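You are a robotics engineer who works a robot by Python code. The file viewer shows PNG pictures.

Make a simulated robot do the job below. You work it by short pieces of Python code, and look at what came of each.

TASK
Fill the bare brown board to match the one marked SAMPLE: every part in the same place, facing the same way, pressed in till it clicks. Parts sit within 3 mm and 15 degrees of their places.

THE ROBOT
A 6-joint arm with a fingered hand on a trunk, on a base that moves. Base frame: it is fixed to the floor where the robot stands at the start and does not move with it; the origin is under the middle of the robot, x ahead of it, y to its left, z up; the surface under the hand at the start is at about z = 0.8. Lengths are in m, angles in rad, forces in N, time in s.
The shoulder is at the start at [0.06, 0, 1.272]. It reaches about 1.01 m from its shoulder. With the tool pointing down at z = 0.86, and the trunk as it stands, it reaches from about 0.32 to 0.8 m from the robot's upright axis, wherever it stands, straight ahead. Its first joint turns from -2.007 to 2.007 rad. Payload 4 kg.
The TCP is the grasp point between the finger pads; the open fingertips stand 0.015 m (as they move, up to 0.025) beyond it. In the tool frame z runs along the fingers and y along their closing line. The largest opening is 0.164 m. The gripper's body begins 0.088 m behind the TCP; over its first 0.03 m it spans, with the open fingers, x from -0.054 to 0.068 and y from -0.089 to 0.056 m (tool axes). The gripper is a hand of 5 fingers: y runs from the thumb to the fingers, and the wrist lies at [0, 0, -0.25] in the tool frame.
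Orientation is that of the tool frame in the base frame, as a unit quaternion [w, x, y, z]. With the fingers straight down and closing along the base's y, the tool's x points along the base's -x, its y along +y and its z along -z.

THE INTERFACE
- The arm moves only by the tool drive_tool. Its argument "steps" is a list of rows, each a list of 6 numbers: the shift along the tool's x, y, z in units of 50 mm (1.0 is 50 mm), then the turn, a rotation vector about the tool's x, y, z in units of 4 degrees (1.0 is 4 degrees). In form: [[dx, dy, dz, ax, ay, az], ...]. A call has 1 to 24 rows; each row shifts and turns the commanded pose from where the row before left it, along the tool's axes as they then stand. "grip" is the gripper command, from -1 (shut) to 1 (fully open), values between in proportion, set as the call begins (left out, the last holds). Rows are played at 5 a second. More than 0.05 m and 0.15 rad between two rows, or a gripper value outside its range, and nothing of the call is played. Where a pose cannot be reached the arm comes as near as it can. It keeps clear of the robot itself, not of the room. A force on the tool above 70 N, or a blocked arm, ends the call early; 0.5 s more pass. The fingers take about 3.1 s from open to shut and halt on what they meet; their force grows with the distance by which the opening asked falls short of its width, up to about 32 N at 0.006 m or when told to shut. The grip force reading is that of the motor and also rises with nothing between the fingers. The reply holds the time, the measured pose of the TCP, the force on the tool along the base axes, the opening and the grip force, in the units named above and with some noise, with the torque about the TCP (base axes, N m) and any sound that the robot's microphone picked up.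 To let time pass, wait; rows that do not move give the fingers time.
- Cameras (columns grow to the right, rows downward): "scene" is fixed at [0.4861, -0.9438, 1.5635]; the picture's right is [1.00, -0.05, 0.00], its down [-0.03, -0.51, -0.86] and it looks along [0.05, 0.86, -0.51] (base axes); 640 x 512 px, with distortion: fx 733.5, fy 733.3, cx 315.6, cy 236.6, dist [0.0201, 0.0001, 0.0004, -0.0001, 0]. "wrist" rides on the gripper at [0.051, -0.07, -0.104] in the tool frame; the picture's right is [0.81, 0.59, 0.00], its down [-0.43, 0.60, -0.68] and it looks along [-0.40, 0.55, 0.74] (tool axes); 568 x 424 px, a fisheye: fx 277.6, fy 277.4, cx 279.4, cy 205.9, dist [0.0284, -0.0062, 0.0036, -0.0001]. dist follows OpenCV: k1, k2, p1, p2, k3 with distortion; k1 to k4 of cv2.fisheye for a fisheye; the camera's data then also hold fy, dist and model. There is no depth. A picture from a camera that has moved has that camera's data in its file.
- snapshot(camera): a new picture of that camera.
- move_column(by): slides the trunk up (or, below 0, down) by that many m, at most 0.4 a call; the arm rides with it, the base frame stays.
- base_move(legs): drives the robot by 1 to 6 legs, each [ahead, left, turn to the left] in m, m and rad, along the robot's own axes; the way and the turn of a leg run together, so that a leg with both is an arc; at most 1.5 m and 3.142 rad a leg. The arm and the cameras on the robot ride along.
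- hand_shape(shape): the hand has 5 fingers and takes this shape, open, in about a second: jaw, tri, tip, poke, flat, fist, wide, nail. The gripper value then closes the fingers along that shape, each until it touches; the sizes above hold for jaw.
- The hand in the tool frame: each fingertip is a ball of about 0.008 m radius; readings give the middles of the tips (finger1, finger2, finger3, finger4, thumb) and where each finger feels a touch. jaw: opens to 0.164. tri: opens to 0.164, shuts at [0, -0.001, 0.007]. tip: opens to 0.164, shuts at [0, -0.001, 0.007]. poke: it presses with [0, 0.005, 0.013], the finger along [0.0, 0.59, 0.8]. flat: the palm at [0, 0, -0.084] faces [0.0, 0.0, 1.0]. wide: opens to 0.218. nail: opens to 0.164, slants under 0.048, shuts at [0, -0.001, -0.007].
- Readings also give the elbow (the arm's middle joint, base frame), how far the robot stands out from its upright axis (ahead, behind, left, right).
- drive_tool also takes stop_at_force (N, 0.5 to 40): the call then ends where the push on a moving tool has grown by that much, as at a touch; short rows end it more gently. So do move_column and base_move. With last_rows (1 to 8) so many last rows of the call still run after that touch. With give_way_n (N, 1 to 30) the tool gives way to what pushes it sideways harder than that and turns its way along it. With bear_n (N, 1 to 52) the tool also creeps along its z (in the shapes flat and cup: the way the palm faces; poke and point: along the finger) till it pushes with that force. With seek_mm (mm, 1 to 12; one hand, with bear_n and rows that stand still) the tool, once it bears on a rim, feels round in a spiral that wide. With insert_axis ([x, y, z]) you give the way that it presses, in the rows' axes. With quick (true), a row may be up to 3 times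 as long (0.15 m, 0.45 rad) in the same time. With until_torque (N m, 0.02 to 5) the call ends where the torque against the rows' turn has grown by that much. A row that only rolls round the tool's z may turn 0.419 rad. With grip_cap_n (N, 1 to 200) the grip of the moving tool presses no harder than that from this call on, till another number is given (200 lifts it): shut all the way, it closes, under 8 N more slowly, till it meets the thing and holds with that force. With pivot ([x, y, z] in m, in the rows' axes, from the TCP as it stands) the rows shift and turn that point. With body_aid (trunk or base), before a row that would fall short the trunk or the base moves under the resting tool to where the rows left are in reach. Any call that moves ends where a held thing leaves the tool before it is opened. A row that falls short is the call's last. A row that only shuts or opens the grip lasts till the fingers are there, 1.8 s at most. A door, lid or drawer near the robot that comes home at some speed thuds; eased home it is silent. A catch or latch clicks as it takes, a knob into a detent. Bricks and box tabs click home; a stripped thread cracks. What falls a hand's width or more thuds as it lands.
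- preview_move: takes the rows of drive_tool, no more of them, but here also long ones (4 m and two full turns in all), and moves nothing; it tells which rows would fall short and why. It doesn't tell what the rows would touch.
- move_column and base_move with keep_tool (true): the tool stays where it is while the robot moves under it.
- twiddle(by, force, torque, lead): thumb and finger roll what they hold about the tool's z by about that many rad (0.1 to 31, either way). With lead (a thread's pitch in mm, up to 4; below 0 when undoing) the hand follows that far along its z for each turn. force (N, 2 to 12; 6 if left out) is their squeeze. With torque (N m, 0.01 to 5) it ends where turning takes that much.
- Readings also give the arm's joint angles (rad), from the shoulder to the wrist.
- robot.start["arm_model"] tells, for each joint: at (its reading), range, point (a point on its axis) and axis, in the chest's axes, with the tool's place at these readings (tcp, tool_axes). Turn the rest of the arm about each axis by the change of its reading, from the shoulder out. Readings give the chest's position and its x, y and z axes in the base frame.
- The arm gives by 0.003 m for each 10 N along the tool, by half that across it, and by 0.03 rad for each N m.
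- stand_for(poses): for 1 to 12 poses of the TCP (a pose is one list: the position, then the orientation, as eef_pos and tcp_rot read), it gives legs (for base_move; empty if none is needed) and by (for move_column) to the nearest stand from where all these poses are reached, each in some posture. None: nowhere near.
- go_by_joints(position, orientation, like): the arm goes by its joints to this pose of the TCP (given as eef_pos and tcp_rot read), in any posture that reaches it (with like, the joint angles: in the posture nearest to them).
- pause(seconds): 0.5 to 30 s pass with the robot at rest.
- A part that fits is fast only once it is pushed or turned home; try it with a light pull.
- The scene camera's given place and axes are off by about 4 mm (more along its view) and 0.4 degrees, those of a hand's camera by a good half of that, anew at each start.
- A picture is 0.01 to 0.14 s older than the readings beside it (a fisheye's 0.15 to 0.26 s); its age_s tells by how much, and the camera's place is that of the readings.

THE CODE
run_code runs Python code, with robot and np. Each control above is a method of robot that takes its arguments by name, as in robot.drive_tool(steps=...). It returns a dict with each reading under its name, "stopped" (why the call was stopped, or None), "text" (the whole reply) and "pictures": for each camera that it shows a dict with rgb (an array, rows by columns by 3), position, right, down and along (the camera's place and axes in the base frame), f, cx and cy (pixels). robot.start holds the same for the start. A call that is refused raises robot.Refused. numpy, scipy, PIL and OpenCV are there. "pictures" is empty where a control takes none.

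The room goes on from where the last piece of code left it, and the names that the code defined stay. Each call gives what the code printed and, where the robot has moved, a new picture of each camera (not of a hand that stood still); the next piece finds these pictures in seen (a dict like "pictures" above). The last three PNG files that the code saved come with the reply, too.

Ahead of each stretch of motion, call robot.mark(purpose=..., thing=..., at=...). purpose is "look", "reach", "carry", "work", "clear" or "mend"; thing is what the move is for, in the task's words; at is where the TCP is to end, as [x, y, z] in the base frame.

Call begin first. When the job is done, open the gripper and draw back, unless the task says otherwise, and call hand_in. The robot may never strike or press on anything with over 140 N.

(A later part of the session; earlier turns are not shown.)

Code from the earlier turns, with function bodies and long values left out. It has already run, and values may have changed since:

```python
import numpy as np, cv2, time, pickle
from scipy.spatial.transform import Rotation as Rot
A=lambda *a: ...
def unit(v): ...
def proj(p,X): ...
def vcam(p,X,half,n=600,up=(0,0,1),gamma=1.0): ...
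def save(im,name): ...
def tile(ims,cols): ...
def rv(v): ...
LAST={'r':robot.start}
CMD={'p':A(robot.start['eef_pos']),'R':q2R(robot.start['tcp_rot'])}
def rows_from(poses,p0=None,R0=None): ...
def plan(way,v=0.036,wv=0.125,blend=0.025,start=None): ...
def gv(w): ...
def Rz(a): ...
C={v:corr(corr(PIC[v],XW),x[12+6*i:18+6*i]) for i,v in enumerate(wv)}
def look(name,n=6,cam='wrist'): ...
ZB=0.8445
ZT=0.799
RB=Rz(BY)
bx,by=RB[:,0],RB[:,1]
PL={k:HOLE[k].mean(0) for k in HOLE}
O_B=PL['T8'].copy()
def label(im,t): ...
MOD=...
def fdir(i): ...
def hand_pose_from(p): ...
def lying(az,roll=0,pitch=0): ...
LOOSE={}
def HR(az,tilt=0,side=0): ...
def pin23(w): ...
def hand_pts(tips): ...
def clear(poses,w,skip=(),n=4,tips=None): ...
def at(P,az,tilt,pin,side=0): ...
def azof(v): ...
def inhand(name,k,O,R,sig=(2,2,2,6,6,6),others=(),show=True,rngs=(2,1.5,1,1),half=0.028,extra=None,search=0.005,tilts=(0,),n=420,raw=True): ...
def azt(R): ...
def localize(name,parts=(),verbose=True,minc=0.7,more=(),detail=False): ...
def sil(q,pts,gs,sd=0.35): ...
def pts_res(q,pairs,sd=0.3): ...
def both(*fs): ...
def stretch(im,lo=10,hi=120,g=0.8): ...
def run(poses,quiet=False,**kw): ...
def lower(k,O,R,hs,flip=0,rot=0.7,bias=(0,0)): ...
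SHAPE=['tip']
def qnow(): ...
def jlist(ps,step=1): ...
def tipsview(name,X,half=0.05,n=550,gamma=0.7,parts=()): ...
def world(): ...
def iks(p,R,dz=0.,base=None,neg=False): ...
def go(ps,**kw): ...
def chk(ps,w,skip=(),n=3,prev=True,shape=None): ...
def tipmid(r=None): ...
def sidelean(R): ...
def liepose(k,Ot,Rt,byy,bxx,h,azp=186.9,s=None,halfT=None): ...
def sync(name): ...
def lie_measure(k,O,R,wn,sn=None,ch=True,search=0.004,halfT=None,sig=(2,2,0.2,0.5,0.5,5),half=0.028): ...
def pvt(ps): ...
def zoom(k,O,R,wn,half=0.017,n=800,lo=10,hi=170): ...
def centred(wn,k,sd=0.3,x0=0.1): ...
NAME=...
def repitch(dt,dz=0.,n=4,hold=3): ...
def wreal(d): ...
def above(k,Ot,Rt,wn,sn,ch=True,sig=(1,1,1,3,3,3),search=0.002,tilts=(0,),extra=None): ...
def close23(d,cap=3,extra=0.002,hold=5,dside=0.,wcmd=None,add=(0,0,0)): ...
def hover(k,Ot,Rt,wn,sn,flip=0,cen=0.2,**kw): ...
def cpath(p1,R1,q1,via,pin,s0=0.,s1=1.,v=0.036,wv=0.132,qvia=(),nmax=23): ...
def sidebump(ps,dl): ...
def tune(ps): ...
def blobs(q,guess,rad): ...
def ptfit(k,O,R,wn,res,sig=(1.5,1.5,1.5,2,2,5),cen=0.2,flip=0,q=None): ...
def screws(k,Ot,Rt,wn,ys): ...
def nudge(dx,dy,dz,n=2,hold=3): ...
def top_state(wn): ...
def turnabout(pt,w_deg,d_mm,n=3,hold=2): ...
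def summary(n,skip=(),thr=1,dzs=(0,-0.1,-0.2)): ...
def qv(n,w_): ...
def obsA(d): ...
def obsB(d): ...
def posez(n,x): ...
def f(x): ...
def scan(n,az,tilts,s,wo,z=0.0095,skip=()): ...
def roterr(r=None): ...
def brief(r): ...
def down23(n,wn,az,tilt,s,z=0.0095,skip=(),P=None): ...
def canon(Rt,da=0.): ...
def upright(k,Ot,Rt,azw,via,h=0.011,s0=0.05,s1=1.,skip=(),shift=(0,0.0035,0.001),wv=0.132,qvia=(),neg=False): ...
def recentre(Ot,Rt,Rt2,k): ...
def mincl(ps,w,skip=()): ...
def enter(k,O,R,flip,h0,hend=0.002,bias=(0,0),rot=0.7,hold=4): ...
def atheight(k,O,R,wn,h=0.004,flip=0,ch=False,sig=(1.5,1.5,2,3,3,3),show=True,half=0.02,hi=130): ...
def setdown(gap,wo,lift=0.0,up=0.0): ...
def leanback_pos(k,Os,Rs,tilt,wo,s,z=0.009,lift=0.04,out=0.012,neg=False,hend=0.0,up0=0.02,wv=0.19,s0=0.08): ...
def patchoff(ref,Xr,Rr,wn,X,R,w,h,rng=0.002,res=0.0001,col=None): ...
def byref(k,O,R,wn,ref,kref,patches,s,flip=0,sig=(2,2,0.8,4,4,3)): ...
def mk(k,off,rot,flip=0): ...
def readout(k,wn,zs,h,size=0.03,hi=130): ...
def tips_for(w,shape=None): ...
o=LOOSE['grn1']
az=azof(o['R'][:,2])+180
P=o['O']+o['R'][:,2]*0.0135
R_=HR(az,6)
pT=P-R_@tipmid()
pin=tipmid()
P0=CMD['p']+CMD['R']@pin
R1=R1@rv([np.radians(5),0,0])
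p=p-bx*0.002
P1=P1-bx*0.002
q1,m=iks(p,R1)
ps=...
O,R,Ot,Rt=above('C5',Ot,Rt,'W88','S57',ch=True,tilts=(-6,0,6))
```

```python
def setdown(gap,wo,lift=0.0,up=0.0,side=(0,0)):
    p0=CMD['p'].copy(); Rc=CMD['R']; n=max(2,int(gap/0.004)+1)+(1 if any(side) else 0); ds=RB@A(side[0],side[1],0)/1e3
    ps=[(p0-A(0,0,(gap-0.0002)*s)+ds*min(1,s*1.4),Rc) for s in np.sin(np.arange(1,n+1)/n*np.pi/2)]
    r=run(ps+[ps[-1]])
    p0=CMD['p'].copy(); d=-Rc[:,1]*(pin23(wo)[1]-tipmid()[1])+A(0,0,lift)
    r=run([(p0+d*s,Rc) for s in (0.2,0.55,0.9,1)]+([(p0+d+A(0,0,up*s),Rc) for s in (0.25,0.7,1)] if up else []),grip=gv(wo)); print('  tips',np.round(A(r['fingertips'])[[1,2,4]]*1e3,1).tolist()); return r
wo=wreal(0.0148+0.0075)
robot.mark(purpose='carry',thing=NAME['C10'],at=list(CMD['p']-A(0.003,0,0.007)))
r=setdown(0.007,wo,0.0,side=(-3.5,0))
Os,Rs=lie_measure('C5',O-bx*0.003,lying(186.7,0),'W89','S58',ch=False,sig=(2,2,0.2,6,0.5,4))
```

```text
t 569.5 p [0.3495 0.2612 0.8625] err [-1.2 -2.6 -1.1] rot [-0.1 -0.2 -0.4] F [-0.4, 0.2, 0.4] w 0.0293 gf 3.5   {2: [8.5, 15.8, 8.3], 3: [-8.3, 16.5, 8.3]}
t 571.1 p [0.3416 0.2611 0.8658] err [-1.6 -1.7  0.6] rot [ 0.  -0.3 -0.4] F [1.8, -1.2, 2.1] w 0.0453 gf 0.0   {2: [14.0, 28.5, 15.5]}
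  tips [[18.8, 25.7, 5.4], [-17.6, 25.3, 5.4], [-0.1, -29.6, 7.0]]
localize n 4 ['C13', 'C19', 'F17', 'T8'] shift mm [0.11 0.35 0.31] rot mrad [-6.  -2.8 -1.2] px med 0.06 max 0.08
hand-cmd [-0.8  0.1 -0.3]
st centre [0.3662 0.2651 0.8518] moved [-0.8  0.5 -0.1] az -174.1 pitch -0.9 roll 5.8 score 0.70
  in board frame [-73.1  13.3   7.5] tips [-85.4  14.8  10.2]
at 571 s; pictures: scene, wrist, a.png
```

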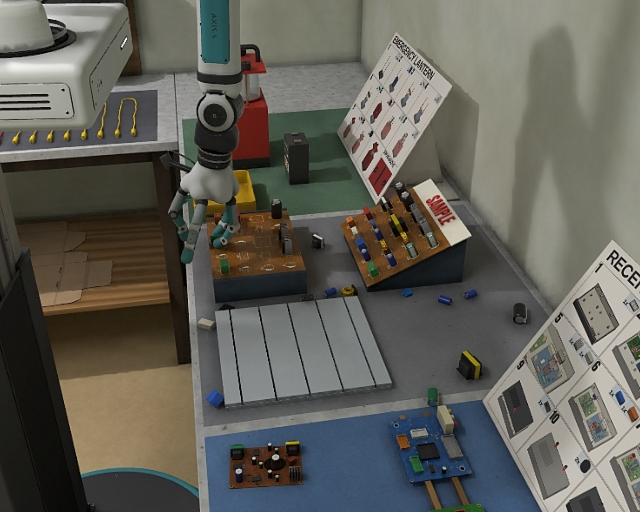

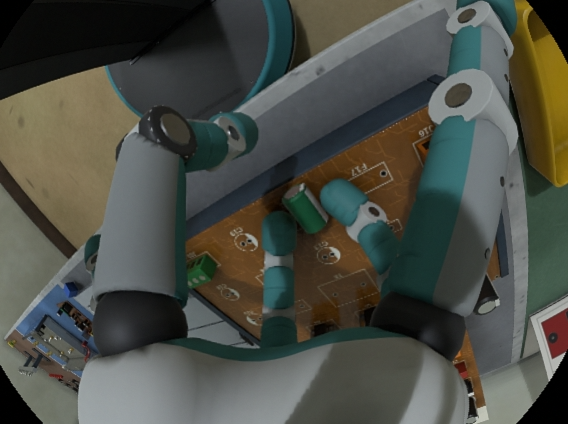

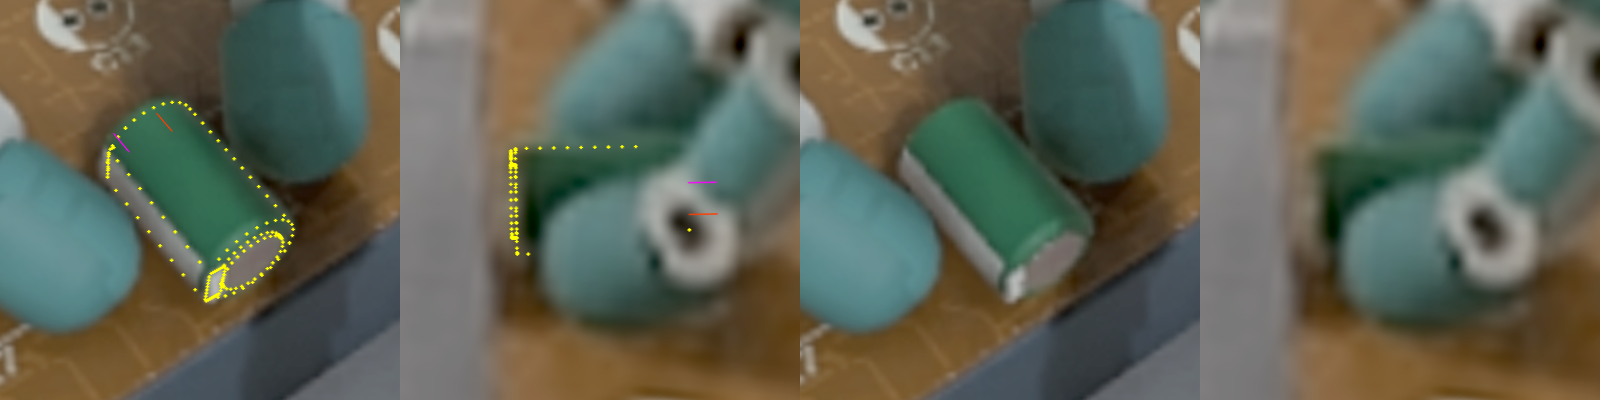

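```python
def leanback(k,Os,Rs,tilt,wo,s,z=0.009,arc=0.009,name=None):
    pin=pin23(wo); azs=azof(Rs[:,2])+180; Pp=Os+Rs[:,2]*s; Pp[2]=ZB+z; P0=CMD['p']+CMD['R']@pin
    pb,Rb=at(Pp,azs,tilt,pin); qb,mb=iks(pb,Rb,neg=True); print('  q',np.round(qb,2),round(mb,2),'from',np.round(qnow(),2))
    ps=cpath(pb,Rb,qb,[(0.22,0.5*(P0+Pp)+A(0,0,arc*0.8)),(0.6,Pp+A(0,0,arc))],pin,wv=0.12)
    LOOSE['st']=dict(k=k,O=Os,R=Rs); chk(ps,wo,n=3,prev=False); LOOSE.pop('st')
    Pt,rr,nm=hand_pts(tips_for(wo)); i=[j for j in range(len(rr)) if nm[j][:2] in ('th','f1','f4','bo')]; W=world()
    cl=min(min((f(p+Pt[i]@R.T)-rr[i]).min() for f in W.values()) for p,R in ps); print('  thumb etc. clear %.1f'%(cl*1e3))
    ps=tune(ps)
    if ps is not None and cl>0.0015:
        robot.mark(purpose='reach',thing=NAME[name or k],at=list(pb)); r=go(ps+[ps[-1]],grip=gv(wo)); return Pp
Pp=leanback('C5',Os,Rs,-54,wreal(0.0148+0.0055),0.0195,z=0.0092,name='C10')
if Pp is not None:
    look('W90',8); O,R,Ot,Rt=inhand('W90','C5',Os,Rs,sig=(0.7,1.5,1.5,1,1,8),search=0.002,show=False)
    print('tips in part',np.round((A(LAST['r']['fingertips'])[[1,2]]-Ot)@Rt*1e3,1).tolist(),'roll %.1f'%np.degrees(np.arcsin(R[2,1])))
    save(tipsview('W90',Pp,half=0.03,n=600,parts=[('C5',O,R)]),'a.png')
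```

```text
q [-1.66  1.55  0.    1.96  1.3  -1.    0.46] 0.29 from [-0.86  1.16  0.    2.05  1.    0.16 -0.27]
12 rows, max 5 mm 0.12 rad clear [(0.7, 'st', 'f3.0', 0), (1.2, 'board', 'f2.0', 11), (3.4, 'table', 'th.1', 11)]
  thumb etc. clear 3.4
  crossing band 0.0 0.5 3
t 574.9 p [0.3398 0.2599 0.8391] err [-0.2 -2.5 -0.1] rot [ 0.2 -0.  -0.3] F [0.1, -0.2, 0.6] w 0.0397 gf 0.1   
  q [-1.663, 1.555, 0.0, 1.97, 1.295, -0.998, 0.469]
fit [-0.6   0.14  0.56  0.19 -0.43  6.66] sd [0.61 0.24 0.1  0.84 0.46 0.99] n [151]
 score 0.62 base [0.3778 0.2663 0.8535] axis [-0.9941 -0.1059 -0.0234] yaz 96.1 | tool: base [ 0.7 34.8 22.6] axis [-0.0063 -0.6084 -0.7936]
tips in part [[0.1, 17.3, 19.1], [0.4, -17.6, 20.5]] roll -0.9
at 575 s; pictures: scene, wrist, a.png
```

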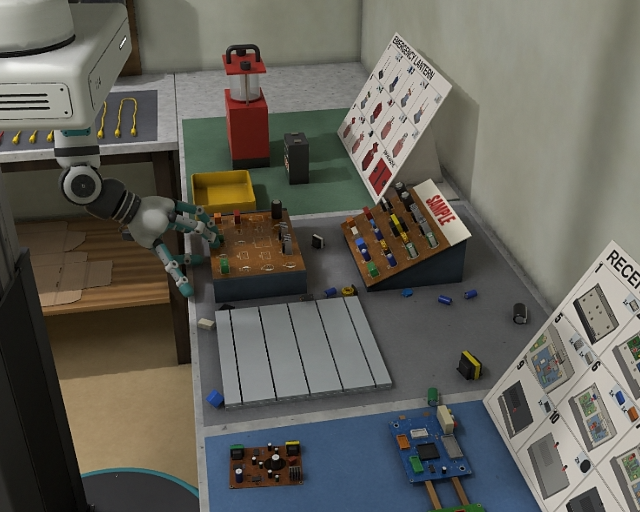

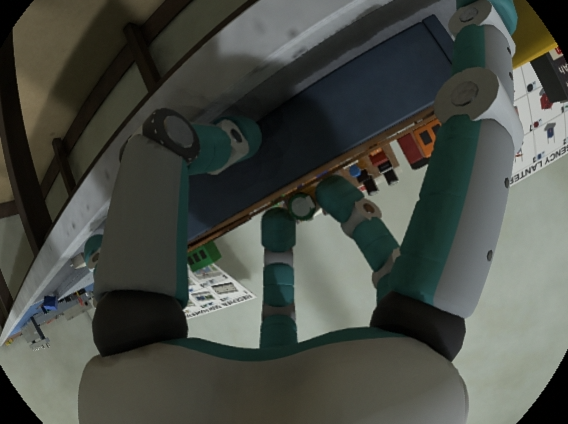

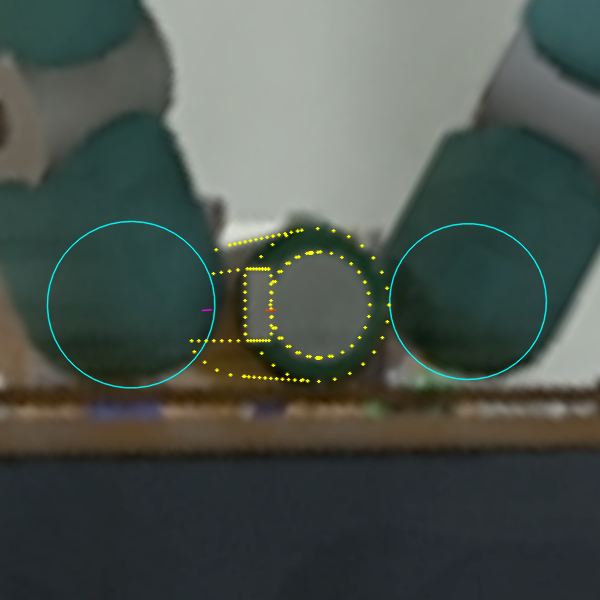

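```python
r=close23(0.0148,3.5,extra=0.0025,add=(0,0,0.0002))
look('W91',8); O,R,Ot,Rt=inhand('W91','C5',O,R,sig=(0.7,1.5,1.5,1,3,6),search=0.002,show=False,extra=centred('W91','C5'))
print('tips in part',np.round((A(LAST['r']['fingertips'])[[1,2]]-Ot)@Rt*1e3,1).tolist(),'roll %.1f'%np.degrees(np.arcsin(R[2,1])))
save(tipsview('W91',Pp,half=0.03,n=600,parts=[('C5',O,R)]),'a.png')
def canonc(Rt,a_deg):
    a=np.radians(a_deg); z=A(0,-np.cos(a),-np.sin(a)); y=unit(Rt[:,1]-z*(z@Rt[:,1])); return np.c_[np.cross(y,z),y,z]
Rt2=canonc(Rt,57.5); Ot=recentre(Ot,Rt,Rt2,'C10'); Rt=Rt2
ps,flip,Ot2,ok=upright('C10',Ot,Rt,187,lambda P0,P1:[(0.07,P0+A(-0.004,0,0.01)),(0.4,P0+A(0.012,-0.005,0.055)),(0.7,0.5*(P0+P1)+A(0.005,-0.012,0.055)),(0.88,P1+A(-0.004,0.003,0.016))],s0=0.04,s1=0.95,wv=0.2,qvia=[(0.33,(0.6,0.0,0.4)),(0.65,(-1.2,0.42,0.33))])
```

```text
t 576.7 p [0.3425 0.2611 0.844 ] err [-1.  -1.7 -0.2] rot [ 0.1  0.  -0.3] F [-0.1, 0.4, -0.3] w 0.0265 gf 3.4   {2: [8.9, 17.9, 6.5], 3: [-10.0, 15.2, 8.3]}
  tips [[15.1, 18.7, 6.0], [-13.1, 17.6, 5.9], [0.0, -16.2, 4.3]]
fit [ 0.16  0.29 -0.35 -0.45  1.69 -9.71] sd [0.51 0.22 0.11 0.86 0.58 1.01] n [138]
 score 0.65 base [0.3779 0.266  0.8538] axis [-0.995  -0.1001  0.0065] yaz 95.7 | tool: base [ 0.7 28.5 22. ] axis [-0.0001 -0.5816 -0.8136]
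tips in part [[-0.9, 14.5, 18.7], [2.6, -13.5, 19.4]] roll 8.8
flip 180 [-164.3   32.5] side 0.0 [-0.63  1.25  0.    2.29 -2.91  0.94  0.17] -0.05
23 rows, max 17 mm 0.23 rad clear [(3.8, 'board', 'f2.0', 0), (14.7, 'table', 'f1.0', 0), (25.3, 'bQ3', 'f4.0', 22)]
  at the end [(7.3, 'board', 'f2.0', 0), (15.0, 'bQ3', 'f4.0', 0), (18.5, 'bJ20', 'f3.2', 0)]
  part clear [(4.3, 'board'), (45.1, 'bQ4'), (47.6, 'bJ20')]
  crossing band -0.25 0.5 4
at 585 s; pictures: scene, wrist, a.png
```

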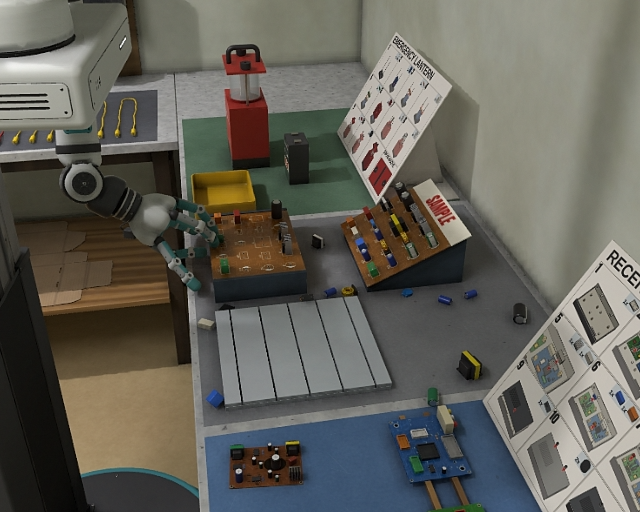

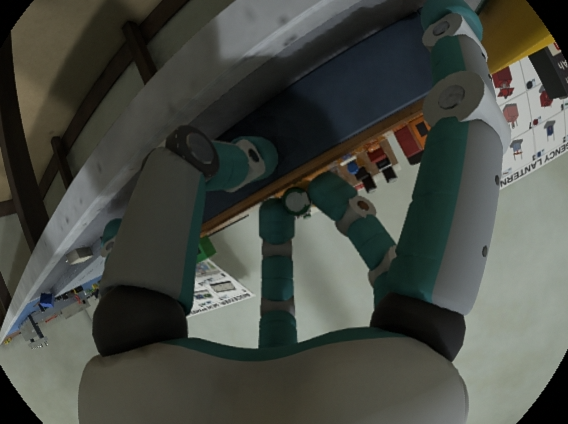

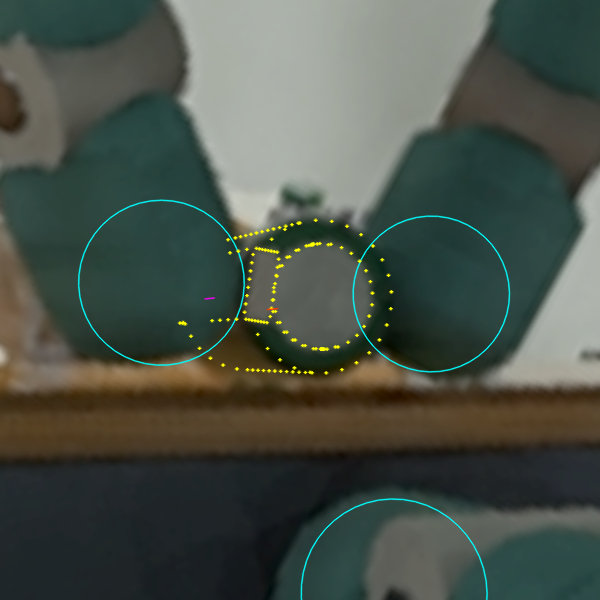

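```python
ps,flip,Ot2,ok=upright('C10',Ot,Rt@Rz(5),187,lambda P0,P1:[(0.07,P0+A(-0.004,0,0.01)),(0.4,P0+A(0.012,-0.005,0.055)),(0.7,0.5*(P0+P1)+A(0.005,-0.012,0.055)),(0.88,P1+A(-0.004,0.003,0.016))],s0=0.04,s1=0.95,wv=0.2,qvia=[(0.33,(0.6,0.0,0.4)),(0.65,(-1.2,0.42,0.33))],shift=(0,0.003,0.001))
if ok and abs(azt(ps[-1][1])[0]+169)<2.5:
    robot.mark(purpose='carry',thing=NAME['C10'],at=list(ps[-1][0]))
    r=go(ps+[ps[-1]],grip_cap_n=6.5); print(np.round(A(r['fingertips'])[[1,2,4]]*1e3,1).tolist())
    if not r['stopped']: O,R,Ot,Rt=hover('C10',Ot2,Rt,'W92','S59',flip,tilts=(-8,0,8),ch=False,half=0.024,sig=(1.5,2,2,3,4,8))
```

```text
flip 180 [-169.3   32.5] side 0.0 [-0.68  1.24  0.    2.28 -2.82  0.92  0.22] 0.04
23 rows, max 17 mm 0.23 rad clear [(3.8, 'board', 'f2.0', 0), (14.7, 'table', 'f1.0', 0), (22.0, 'bQ3', 'f4.0', 22)]
  at the end [(7.6, 'board', 'f2.0', 0), (9.7, 'bQ3', 'f4.0', 0), (21.5, 'bJ20', 'f3.2', 0)]
  part clear [(4.5, 'board'), (44.6, 'bQ4'), (48.0, 'bJ20')]
  crossing band -0.25 0.5 4
t 595.7 p [0.4724 0.1703 0.8858] err [-0.  -3.5 -1.1] rot [ 0.1 -0.2 -0.2] F [-0.6, 0.2, 0.5] w 0.0258 gf 6.4   {2: [9.5, 14.9, 5.1], 3: [-6.7, 13.2, 4.9]}
  q [-0.682, 1.244, 0.0, 2.286, -2.817, 0.93, 0.23]
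[[15.0, 15.8, 4.6], [-13.6, 13.0, 4.8], [-0.8, -12.0, 3.6]]
localize n 7 ['C13', 'C15', 'C5', 'K18', 'L9', 'T8'] shift mm [ 1.38 -0.14 -0.81] rot mrad [-0.7 -1.3 -1.1] px med 0.06 max 0.24
hand-cmd [ 1.1 -0.6 -1.4]
 score 0.62 base [0.4617 0.1727 0.8532] axis [ 0.1509 -0.0815  0.9852] yaz -92.4 | tool: base [-1.7 27.4 20.8] axis [ 0.1075 -0.6445 -0.757 ]
off mm [-1.7  1.5  8.7] pins [-2.4  2.   3.8] rot deg [ 5.1  8.5 -8.9]
tips in part [[-1.4, 14.5, 21.6], [2.5, -13.9, 20.1]]
at 603 s; pictures: scene, wrist, a.png
```

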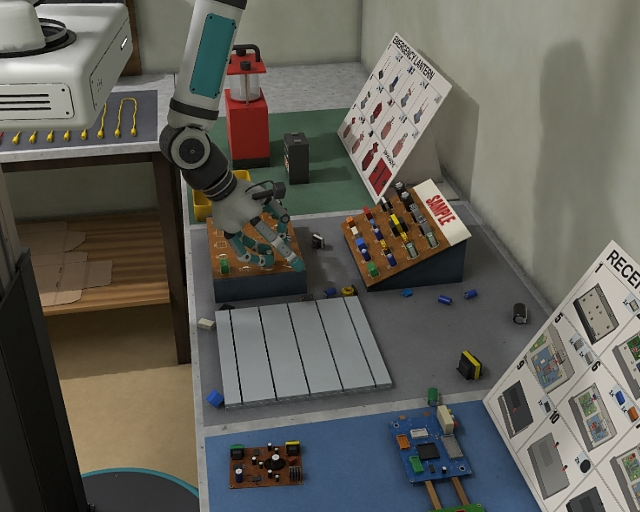

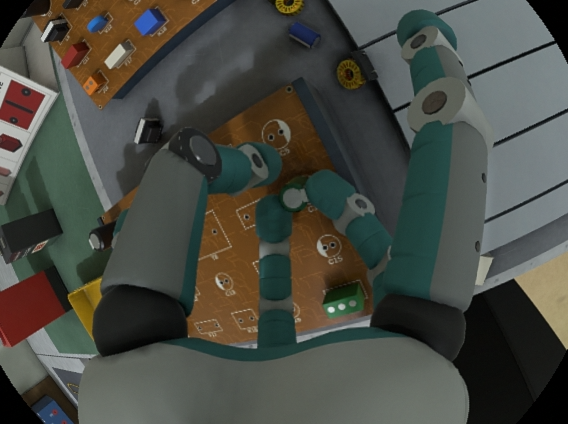

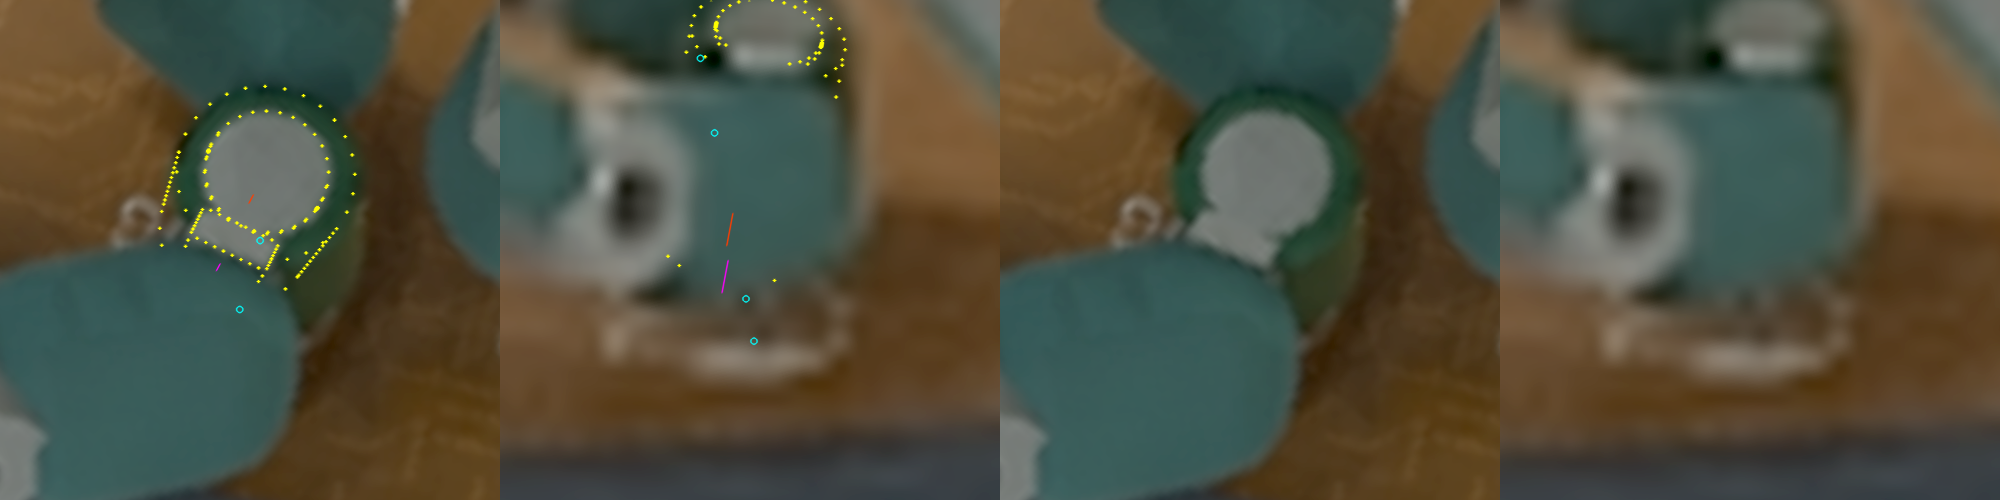

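```python
hp,hR=hand_pose_from(C['W92']); Og,Rg=hp+hR@Ot2,hR@canonc(Rt,57.5)
def gridded(im,step=50):
    im=im.copy()
    for x in range(0,im.shape[1],step):
        for y in range(0,im.shape[0],step): cv2.circle(im,(x,y),2 if (x%(2*step)==0 and y%(2*step)==0) else 1,(255,0,255),-1)
    return im
def pick(k,O,R,wn,half=0.017,n=800,lo=15,hi=140):
    q,im=zoom(k,O,R,wn,half=half,n=n,lo=lo,hi=hi); save(tile([gridded(q['rgb']),im],2),'a.png'); return q
q=pick('C10',Og,Rg,'W92')
```

```text
at 603 s; pictures: a.png
```

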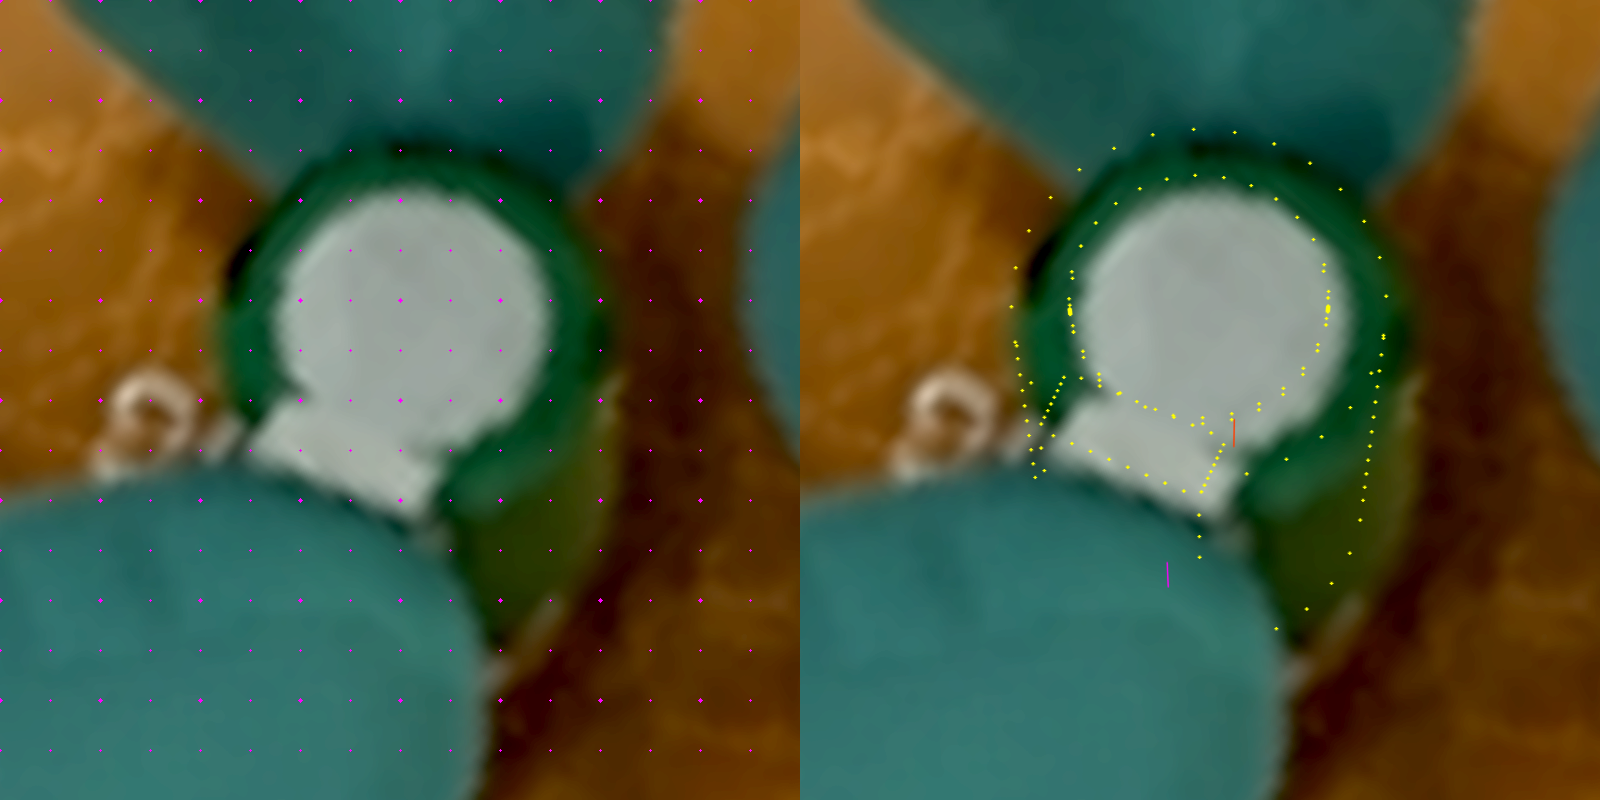

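```python
import inspect
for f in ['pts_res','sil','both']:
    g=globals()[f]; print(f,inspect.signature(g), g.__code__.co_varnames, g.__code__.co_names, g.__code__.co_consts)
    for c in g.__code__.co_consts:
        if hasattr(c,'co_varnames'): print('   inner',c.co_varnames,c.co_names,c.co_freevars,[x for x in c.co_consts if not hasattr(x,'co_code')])
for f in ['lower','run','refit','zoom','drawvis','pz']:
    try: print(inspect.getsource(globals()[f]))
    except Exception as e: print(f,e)
print(np.round(RB.T@(Og-PL['C10'])*1e3,1), np.round(np.degrees(Rot.from_matrix(RB.T@Rg@Rz(180).T).as_rotvec()),1))
q=pick('C10',Og,Rg,'W92')
```

```text
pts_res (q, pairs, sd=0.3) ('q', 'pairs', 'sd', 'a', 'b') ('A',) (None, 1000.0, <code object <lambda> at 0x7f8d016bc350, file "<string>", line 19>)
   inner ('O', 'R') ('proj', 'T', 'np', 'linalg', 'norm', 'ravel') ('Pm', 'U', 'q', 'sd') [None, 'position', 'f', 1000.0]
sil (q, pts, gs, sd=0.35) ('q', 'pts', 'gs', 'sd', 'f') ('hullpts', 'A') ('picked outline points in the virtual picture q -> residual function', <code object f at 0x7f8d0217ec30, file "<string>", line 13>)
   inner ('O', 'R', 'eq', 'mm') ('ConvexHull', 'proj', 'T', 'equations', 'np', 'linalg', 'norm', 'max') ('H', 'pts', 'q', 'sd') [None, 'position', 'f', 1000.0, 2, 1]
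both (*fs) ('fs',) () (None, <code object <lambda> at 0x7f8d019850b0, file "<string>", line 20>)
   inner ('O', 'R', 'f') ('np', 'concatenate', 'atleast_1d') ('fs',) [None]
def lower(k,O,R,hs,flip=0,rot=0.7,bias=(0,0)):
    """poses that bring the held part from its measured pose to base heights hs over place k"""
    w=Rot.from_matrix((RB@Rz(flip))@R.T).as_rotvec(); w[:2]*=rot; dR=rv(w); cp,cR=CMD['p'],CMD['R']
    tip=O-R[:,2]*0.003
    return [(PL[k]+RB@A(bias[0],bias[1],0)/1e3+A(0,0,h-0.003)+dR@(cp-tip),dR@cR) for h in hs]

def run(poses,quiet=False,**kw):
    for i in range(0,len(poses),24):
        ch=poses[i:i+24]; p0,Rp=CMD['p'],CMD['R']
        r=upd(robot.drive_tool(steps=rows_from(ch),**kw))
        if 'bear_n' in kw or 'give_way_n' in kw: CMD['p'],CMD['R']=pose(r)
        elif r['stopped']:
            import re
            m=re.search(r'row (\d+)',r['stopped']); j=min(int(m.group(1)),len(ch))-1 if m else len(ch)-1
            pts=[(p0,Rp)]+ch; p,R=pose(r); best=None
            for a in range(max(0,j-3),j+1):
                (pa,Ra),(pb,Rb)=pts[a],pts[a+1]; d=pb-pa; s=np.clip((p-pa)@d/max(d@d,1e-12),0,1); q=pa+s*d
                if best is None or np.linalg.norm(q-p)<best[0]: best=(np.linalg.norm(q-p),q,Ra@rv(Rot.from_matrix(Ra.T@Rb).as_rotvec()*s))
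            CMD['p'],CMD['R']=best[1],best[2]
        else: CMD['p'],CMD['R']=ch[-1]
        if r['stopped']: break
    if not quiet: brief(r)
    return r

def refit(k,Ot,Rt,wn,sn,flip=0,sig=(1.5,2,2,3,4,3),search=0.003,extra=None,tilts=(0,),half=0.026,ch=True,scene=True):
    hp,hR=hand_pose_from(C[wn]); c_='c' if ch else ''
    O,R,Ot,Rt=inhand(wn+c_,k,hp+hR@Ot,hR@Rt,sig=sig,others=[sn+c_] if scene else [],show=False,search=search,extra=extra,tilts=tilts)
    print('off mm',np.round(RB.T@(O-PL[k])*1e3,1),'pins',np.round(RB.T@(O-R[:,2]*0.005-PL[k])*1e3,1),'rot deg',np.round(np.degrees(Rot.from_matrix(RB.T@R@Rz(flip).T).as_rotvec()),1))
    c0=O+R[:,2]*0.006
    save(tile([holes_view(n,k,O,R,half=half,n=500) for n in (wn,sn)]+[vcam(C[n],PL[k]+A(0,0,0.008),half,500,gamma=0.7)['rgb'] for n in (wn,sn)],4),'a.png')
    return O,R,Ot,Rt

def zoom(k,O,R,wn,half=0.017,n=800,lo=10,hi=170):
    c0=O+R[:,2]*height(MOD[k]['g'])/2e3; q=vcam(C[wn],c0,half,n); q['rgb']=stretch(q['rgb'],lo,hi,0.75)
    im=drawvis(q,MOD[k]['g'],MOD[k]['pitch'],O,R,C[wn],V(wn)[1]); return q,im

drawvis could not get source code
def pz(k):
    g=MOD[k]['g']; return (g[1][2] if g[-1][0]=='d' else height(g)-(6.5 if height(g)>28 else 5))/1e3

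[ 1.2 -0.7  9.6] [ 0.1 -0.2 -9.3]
at 603 s; pictures: a.png
```

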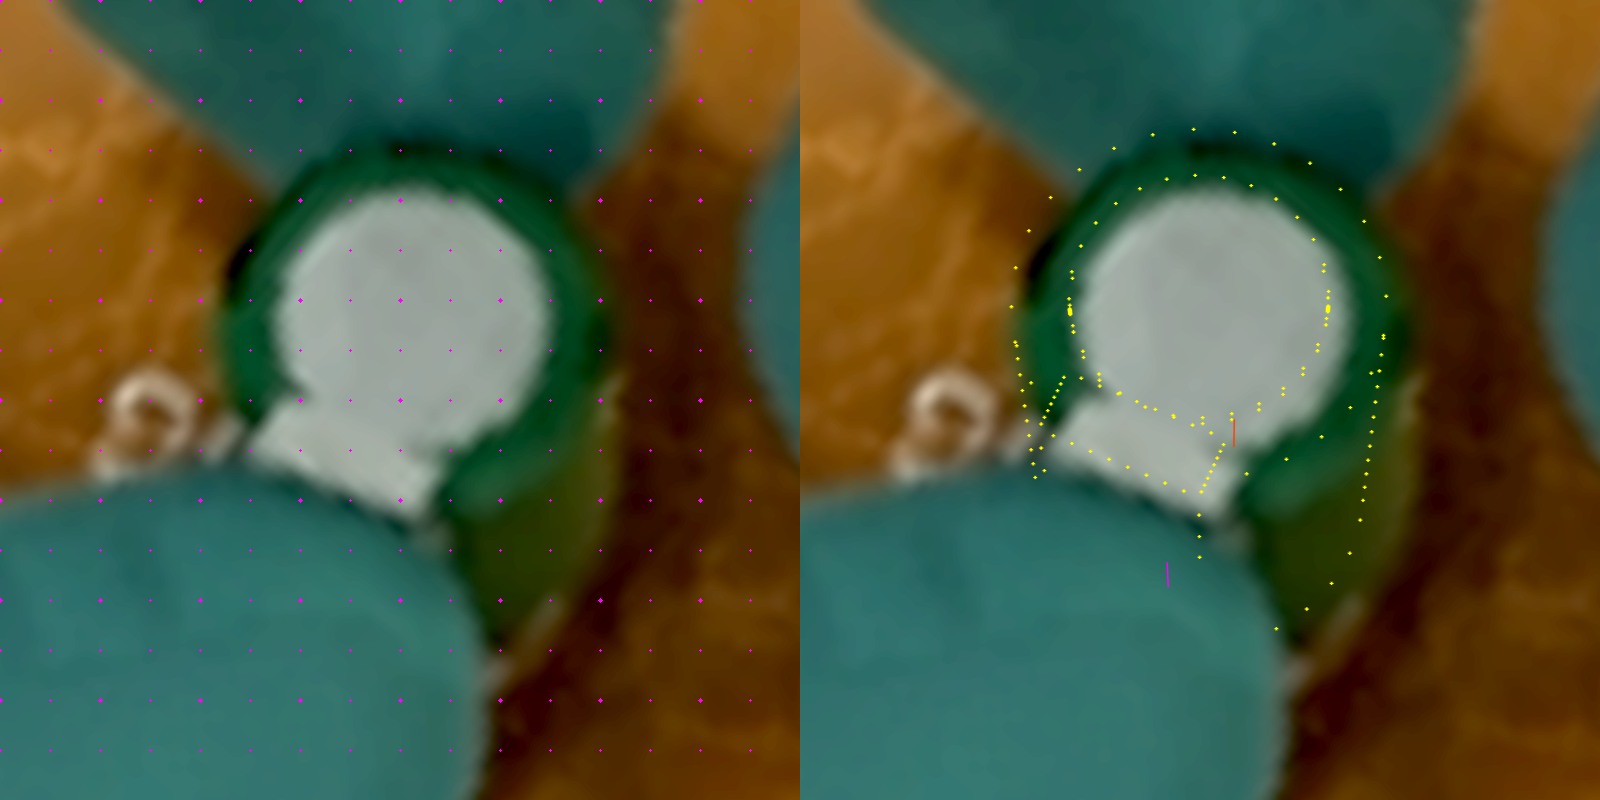

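```python
P=A([[-3.4,7.62,24.8],[3.4,7.62,24.8],[0,0,24.8]])/1e3
print(np.round(proj(q,Og+P@Rg.T)))
prs=[((0,0,24.8),(413,316)),((-3.4,7.62,24.8),(420,518)),((3.4,7.62,24.8),(250,452))]
pp=proj(q,Og+P@Rg.T)
if pp[0][0]<pp[1][0]: prs=[prs[0],((3.4,7.62,24.8),(420,518)),((-3.4,7.62,24.8),(250,452))]
print(np.round(pts_res(q,prs)(Og,Rg),1))
spts=[(218,330),(240,245),(400,140),(580,215),(620,340),(612,480),(590,560),(550,615),(505,660)]
O,R,Ot,Rt=ptfit('C10',Og,Rg,'W92',both(pts_res(q,prs),sil(q,spts,MOD['C10']['g'])),sig=(1.5,1.5,1.5,4,4,6),flip=180,q=q)
print('tips in part',np.round((A(LAST['r']['fingertips'])[[1,2]]-Ot)@Rt*1e3,1).tolist())
```

```text
[[398. 497.]
 [238. 429.]
 [398. 295.]]
[-2.2 -3.3 -3.3 -3.2 -1.8 -3.5]
res [-0.  -1.1 -0.4 -1.3  1.3 -0.4  1.7  1.1  0.7  1.5  2.4 -0.1 -0.9 -0.3  2. ]
off mm [3.4 0.1 8. ] pins [3.8 0.2 3. ] rot deg [ 1.9 -4.1 -8.1]
tips in part [[-0.5, 14.8, 21.2], [2.9, -13.8, 21.7]]
at 603 s; pictures: a.png
```

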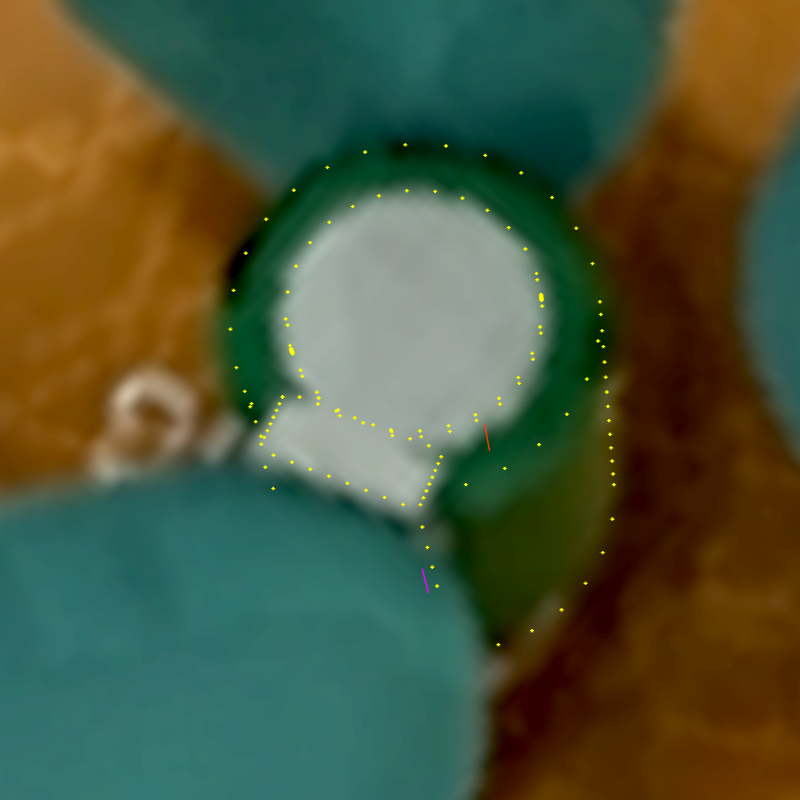

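```python
ims=[]
for (O_,R_,nm) in ((O,R,'fit'),(Og,Rg,'guess')):
    qq,im=zoom('C10',O_,R_,'S59',half=0.03,n=600,lo=10,hi=200); ims.append(label(im,nm))
ims.append(qq['rgb'])
save(tile(ims,3),'b.png')
q2=vcam(C['W92'],PL['C10']+A(0,0,0.01),0.04,900); im=stretch(q2['rgb'],10,170,0.75)
for s in (-1,1):
    u=proj(q2,(PL['C10']+by*s*MOD['C10']['pitch']/2e3)[None])[0]; cv2.circle(im,(int(u[0]),int(u[1])),5,(255,0,255),1)
save(im,'a.png'); print(MOD['C10']['pitch'])
print(np.round(C['W92']['position']-PL['C10'],3))
```

```text
7.521040731376425
[ 0.02  -0.048  0.168]
at 603 s; pictures: b.png, a.png
```

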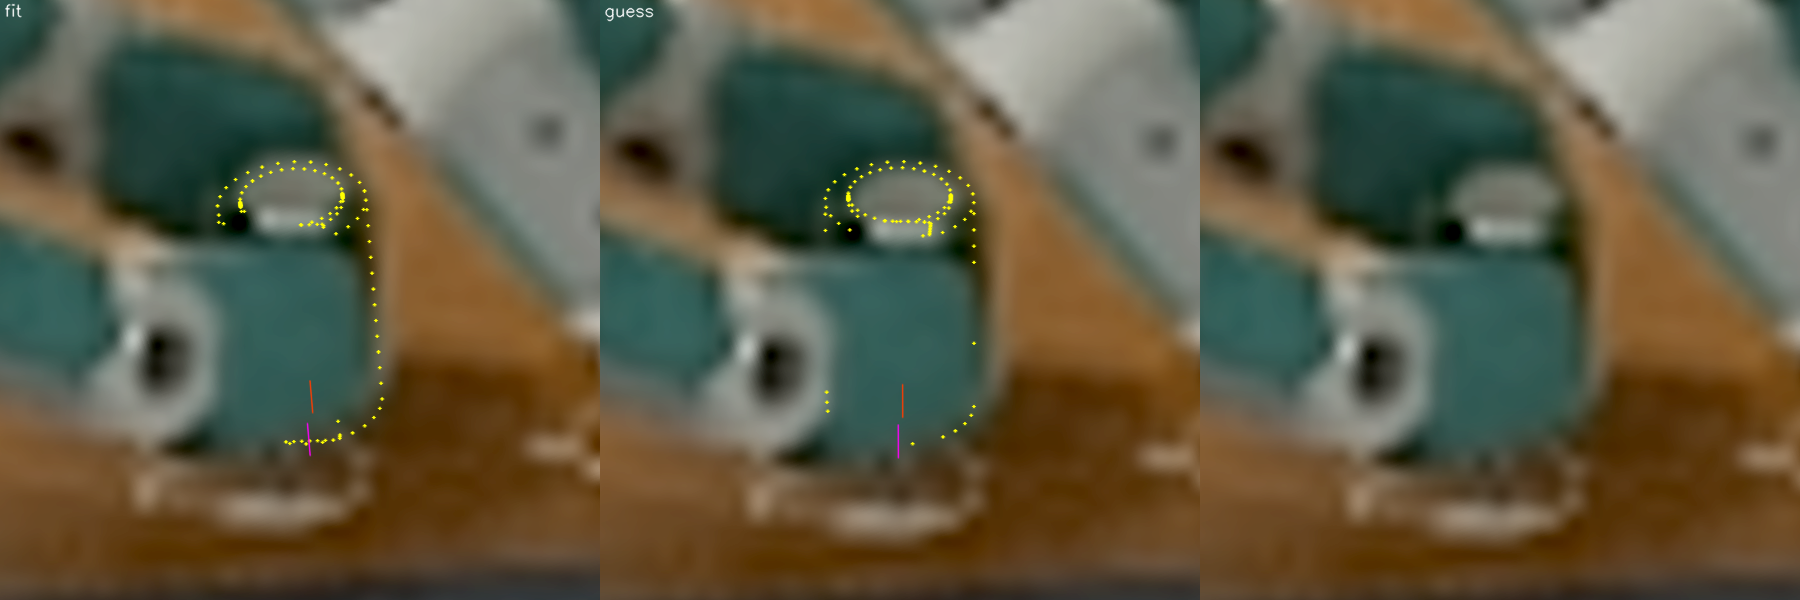

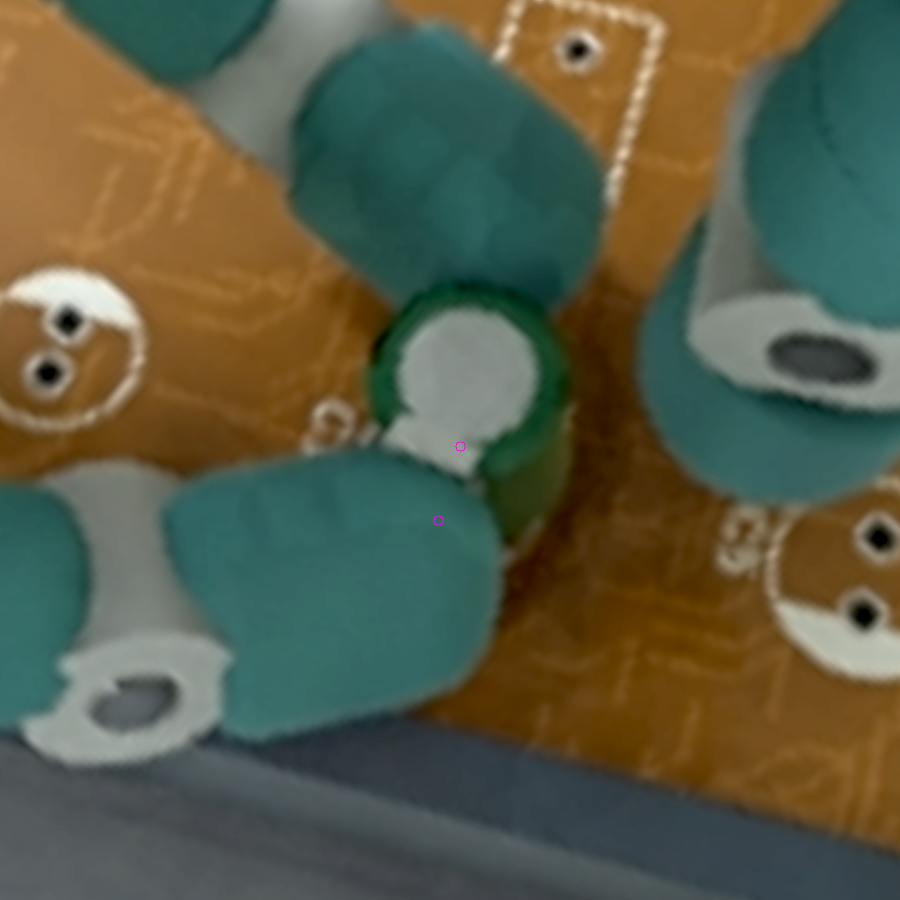

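```python
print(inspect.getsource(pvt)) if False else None
for keep in (0,2,3.5,5):
    R2=rv(A(0,0,np.radians(keep)))@R
    ps=lower('C10',O,R2,[0.006,0.0047,0.0034,0.002,-0.002],180,0.8)
    pv=robot.preview_move(steps=rows_from(ps)); print(keep,pv['text'][:200])
```

```text
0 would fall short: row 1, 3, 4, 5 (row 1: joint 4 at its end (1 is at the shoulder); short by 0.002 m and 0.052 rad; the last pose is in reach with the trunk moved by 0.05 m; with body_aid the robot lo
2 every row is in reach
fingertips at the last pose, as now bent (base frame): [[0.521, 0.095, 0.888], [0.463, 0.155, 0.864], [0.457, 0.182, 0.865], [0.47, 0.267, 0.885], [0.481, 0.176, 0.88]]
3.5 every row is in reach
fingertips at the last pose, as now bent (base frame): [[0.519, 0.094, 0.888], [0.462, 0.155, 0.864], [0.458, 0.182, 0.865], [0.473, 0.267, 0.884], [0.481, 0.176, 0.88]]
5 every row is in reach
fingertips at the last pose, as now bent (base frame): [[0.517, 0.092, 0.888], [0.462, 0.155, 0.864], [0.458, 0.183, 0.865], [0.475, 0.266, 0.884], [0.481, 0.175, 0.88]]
at 606 s; pictures: scene, wrist
```

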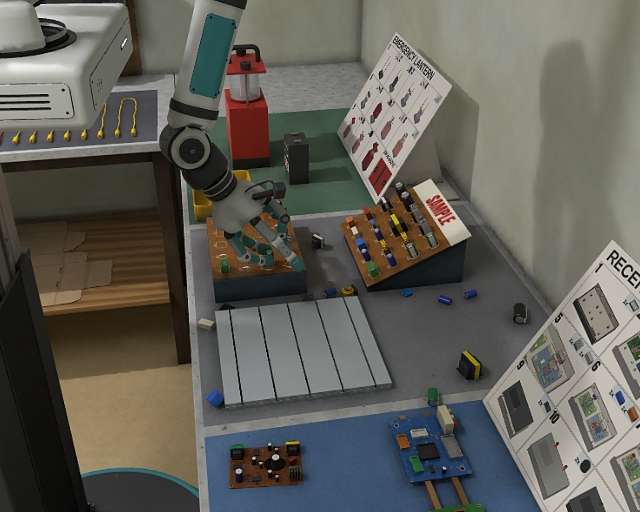

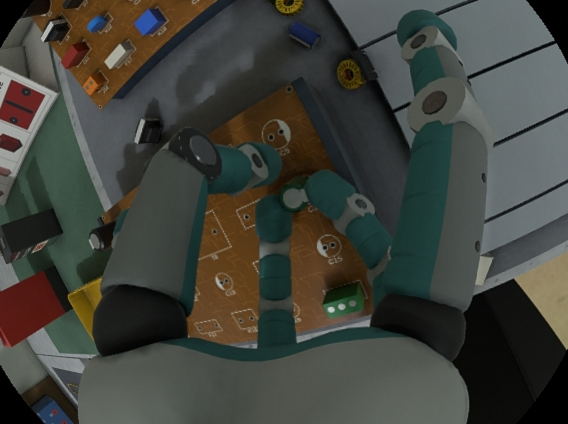

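```python
R2=rv(A(0,0,np.radians(3.0)))@R
r=enter('C10',O,R2,180,0.0085,hend=0.002,rot=0.8)
```

```text
t 609.1 p [0.4698 0.1725 0.8816] err [-1.9 -2.   2.6] rot [-0.2 -0.5 -0.6] F [0.11, 0.16, -0.15] w 0.0258 gf 6.8   {2: [8.8, 13.8, 4.9], 3: [-5.2, 12.5, 5.4]}
at 609 s; pictures: scene, wrist
```

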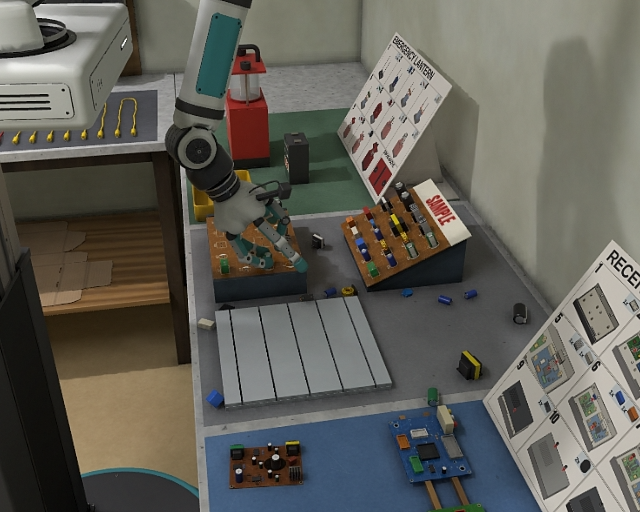

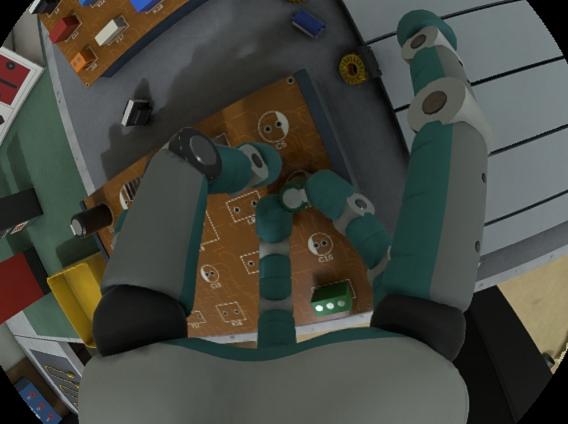

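```python
def where(k,Ot,Rt,wn,sn,flip=0,half=0.02):
    look(wn,12); look(sn,8,'scene'); hp,hR=hand_pose_from(C[wn])
    localize(wn,[(k,hp+hR@Ot,hR@Rt)]); hp,hR=hand_pose_from(C[wn]); print('hand-cmd',np.round((hp-CMD['p'])*1e3,1))
    O,R=hp+hR@Ot,hR@Rt
    print('off mm',np.round(RB.T@(O-PL[k])*1e3,1),'pins',np.round(RB.T@(O-R[:,2]*0.004-PL[k])*1e3,1),'rot deg',np.round(np.degrees(Rot.from_matrix(RB.T@R@Rz(flip).T).as_rotvec()),1))
    q,im=zoom(k,O,R,wn,half=half,n=600,lo=15,hi=150); q2,im2=zoom(k,O,R,sn,half=0.03,n=600,lo=10,hi=200)
    save(tile([q['rgb'],im,im2],3),'a.png'); return O,R
Oc,Rc_=where('C10',Ot,Rt,'W93','S60',180)
```

```text
localize n 7 ['C13', 'C15', 'C5', 'K18', 'L14', 'L9'] shift mm [-0.06  0.79 -0.62] rot mrad [1.9 1.3 1.5] px med 0.08 max 0.24
hand-cmd [-0.7 -0.1  0.8]
off mm [-0.6 -0.1  2.7] pins [-0.5 -0.2 -1.3] rot deg [-0.1 -1.3 -3.4]
at 618 s; pictures: a.png
```

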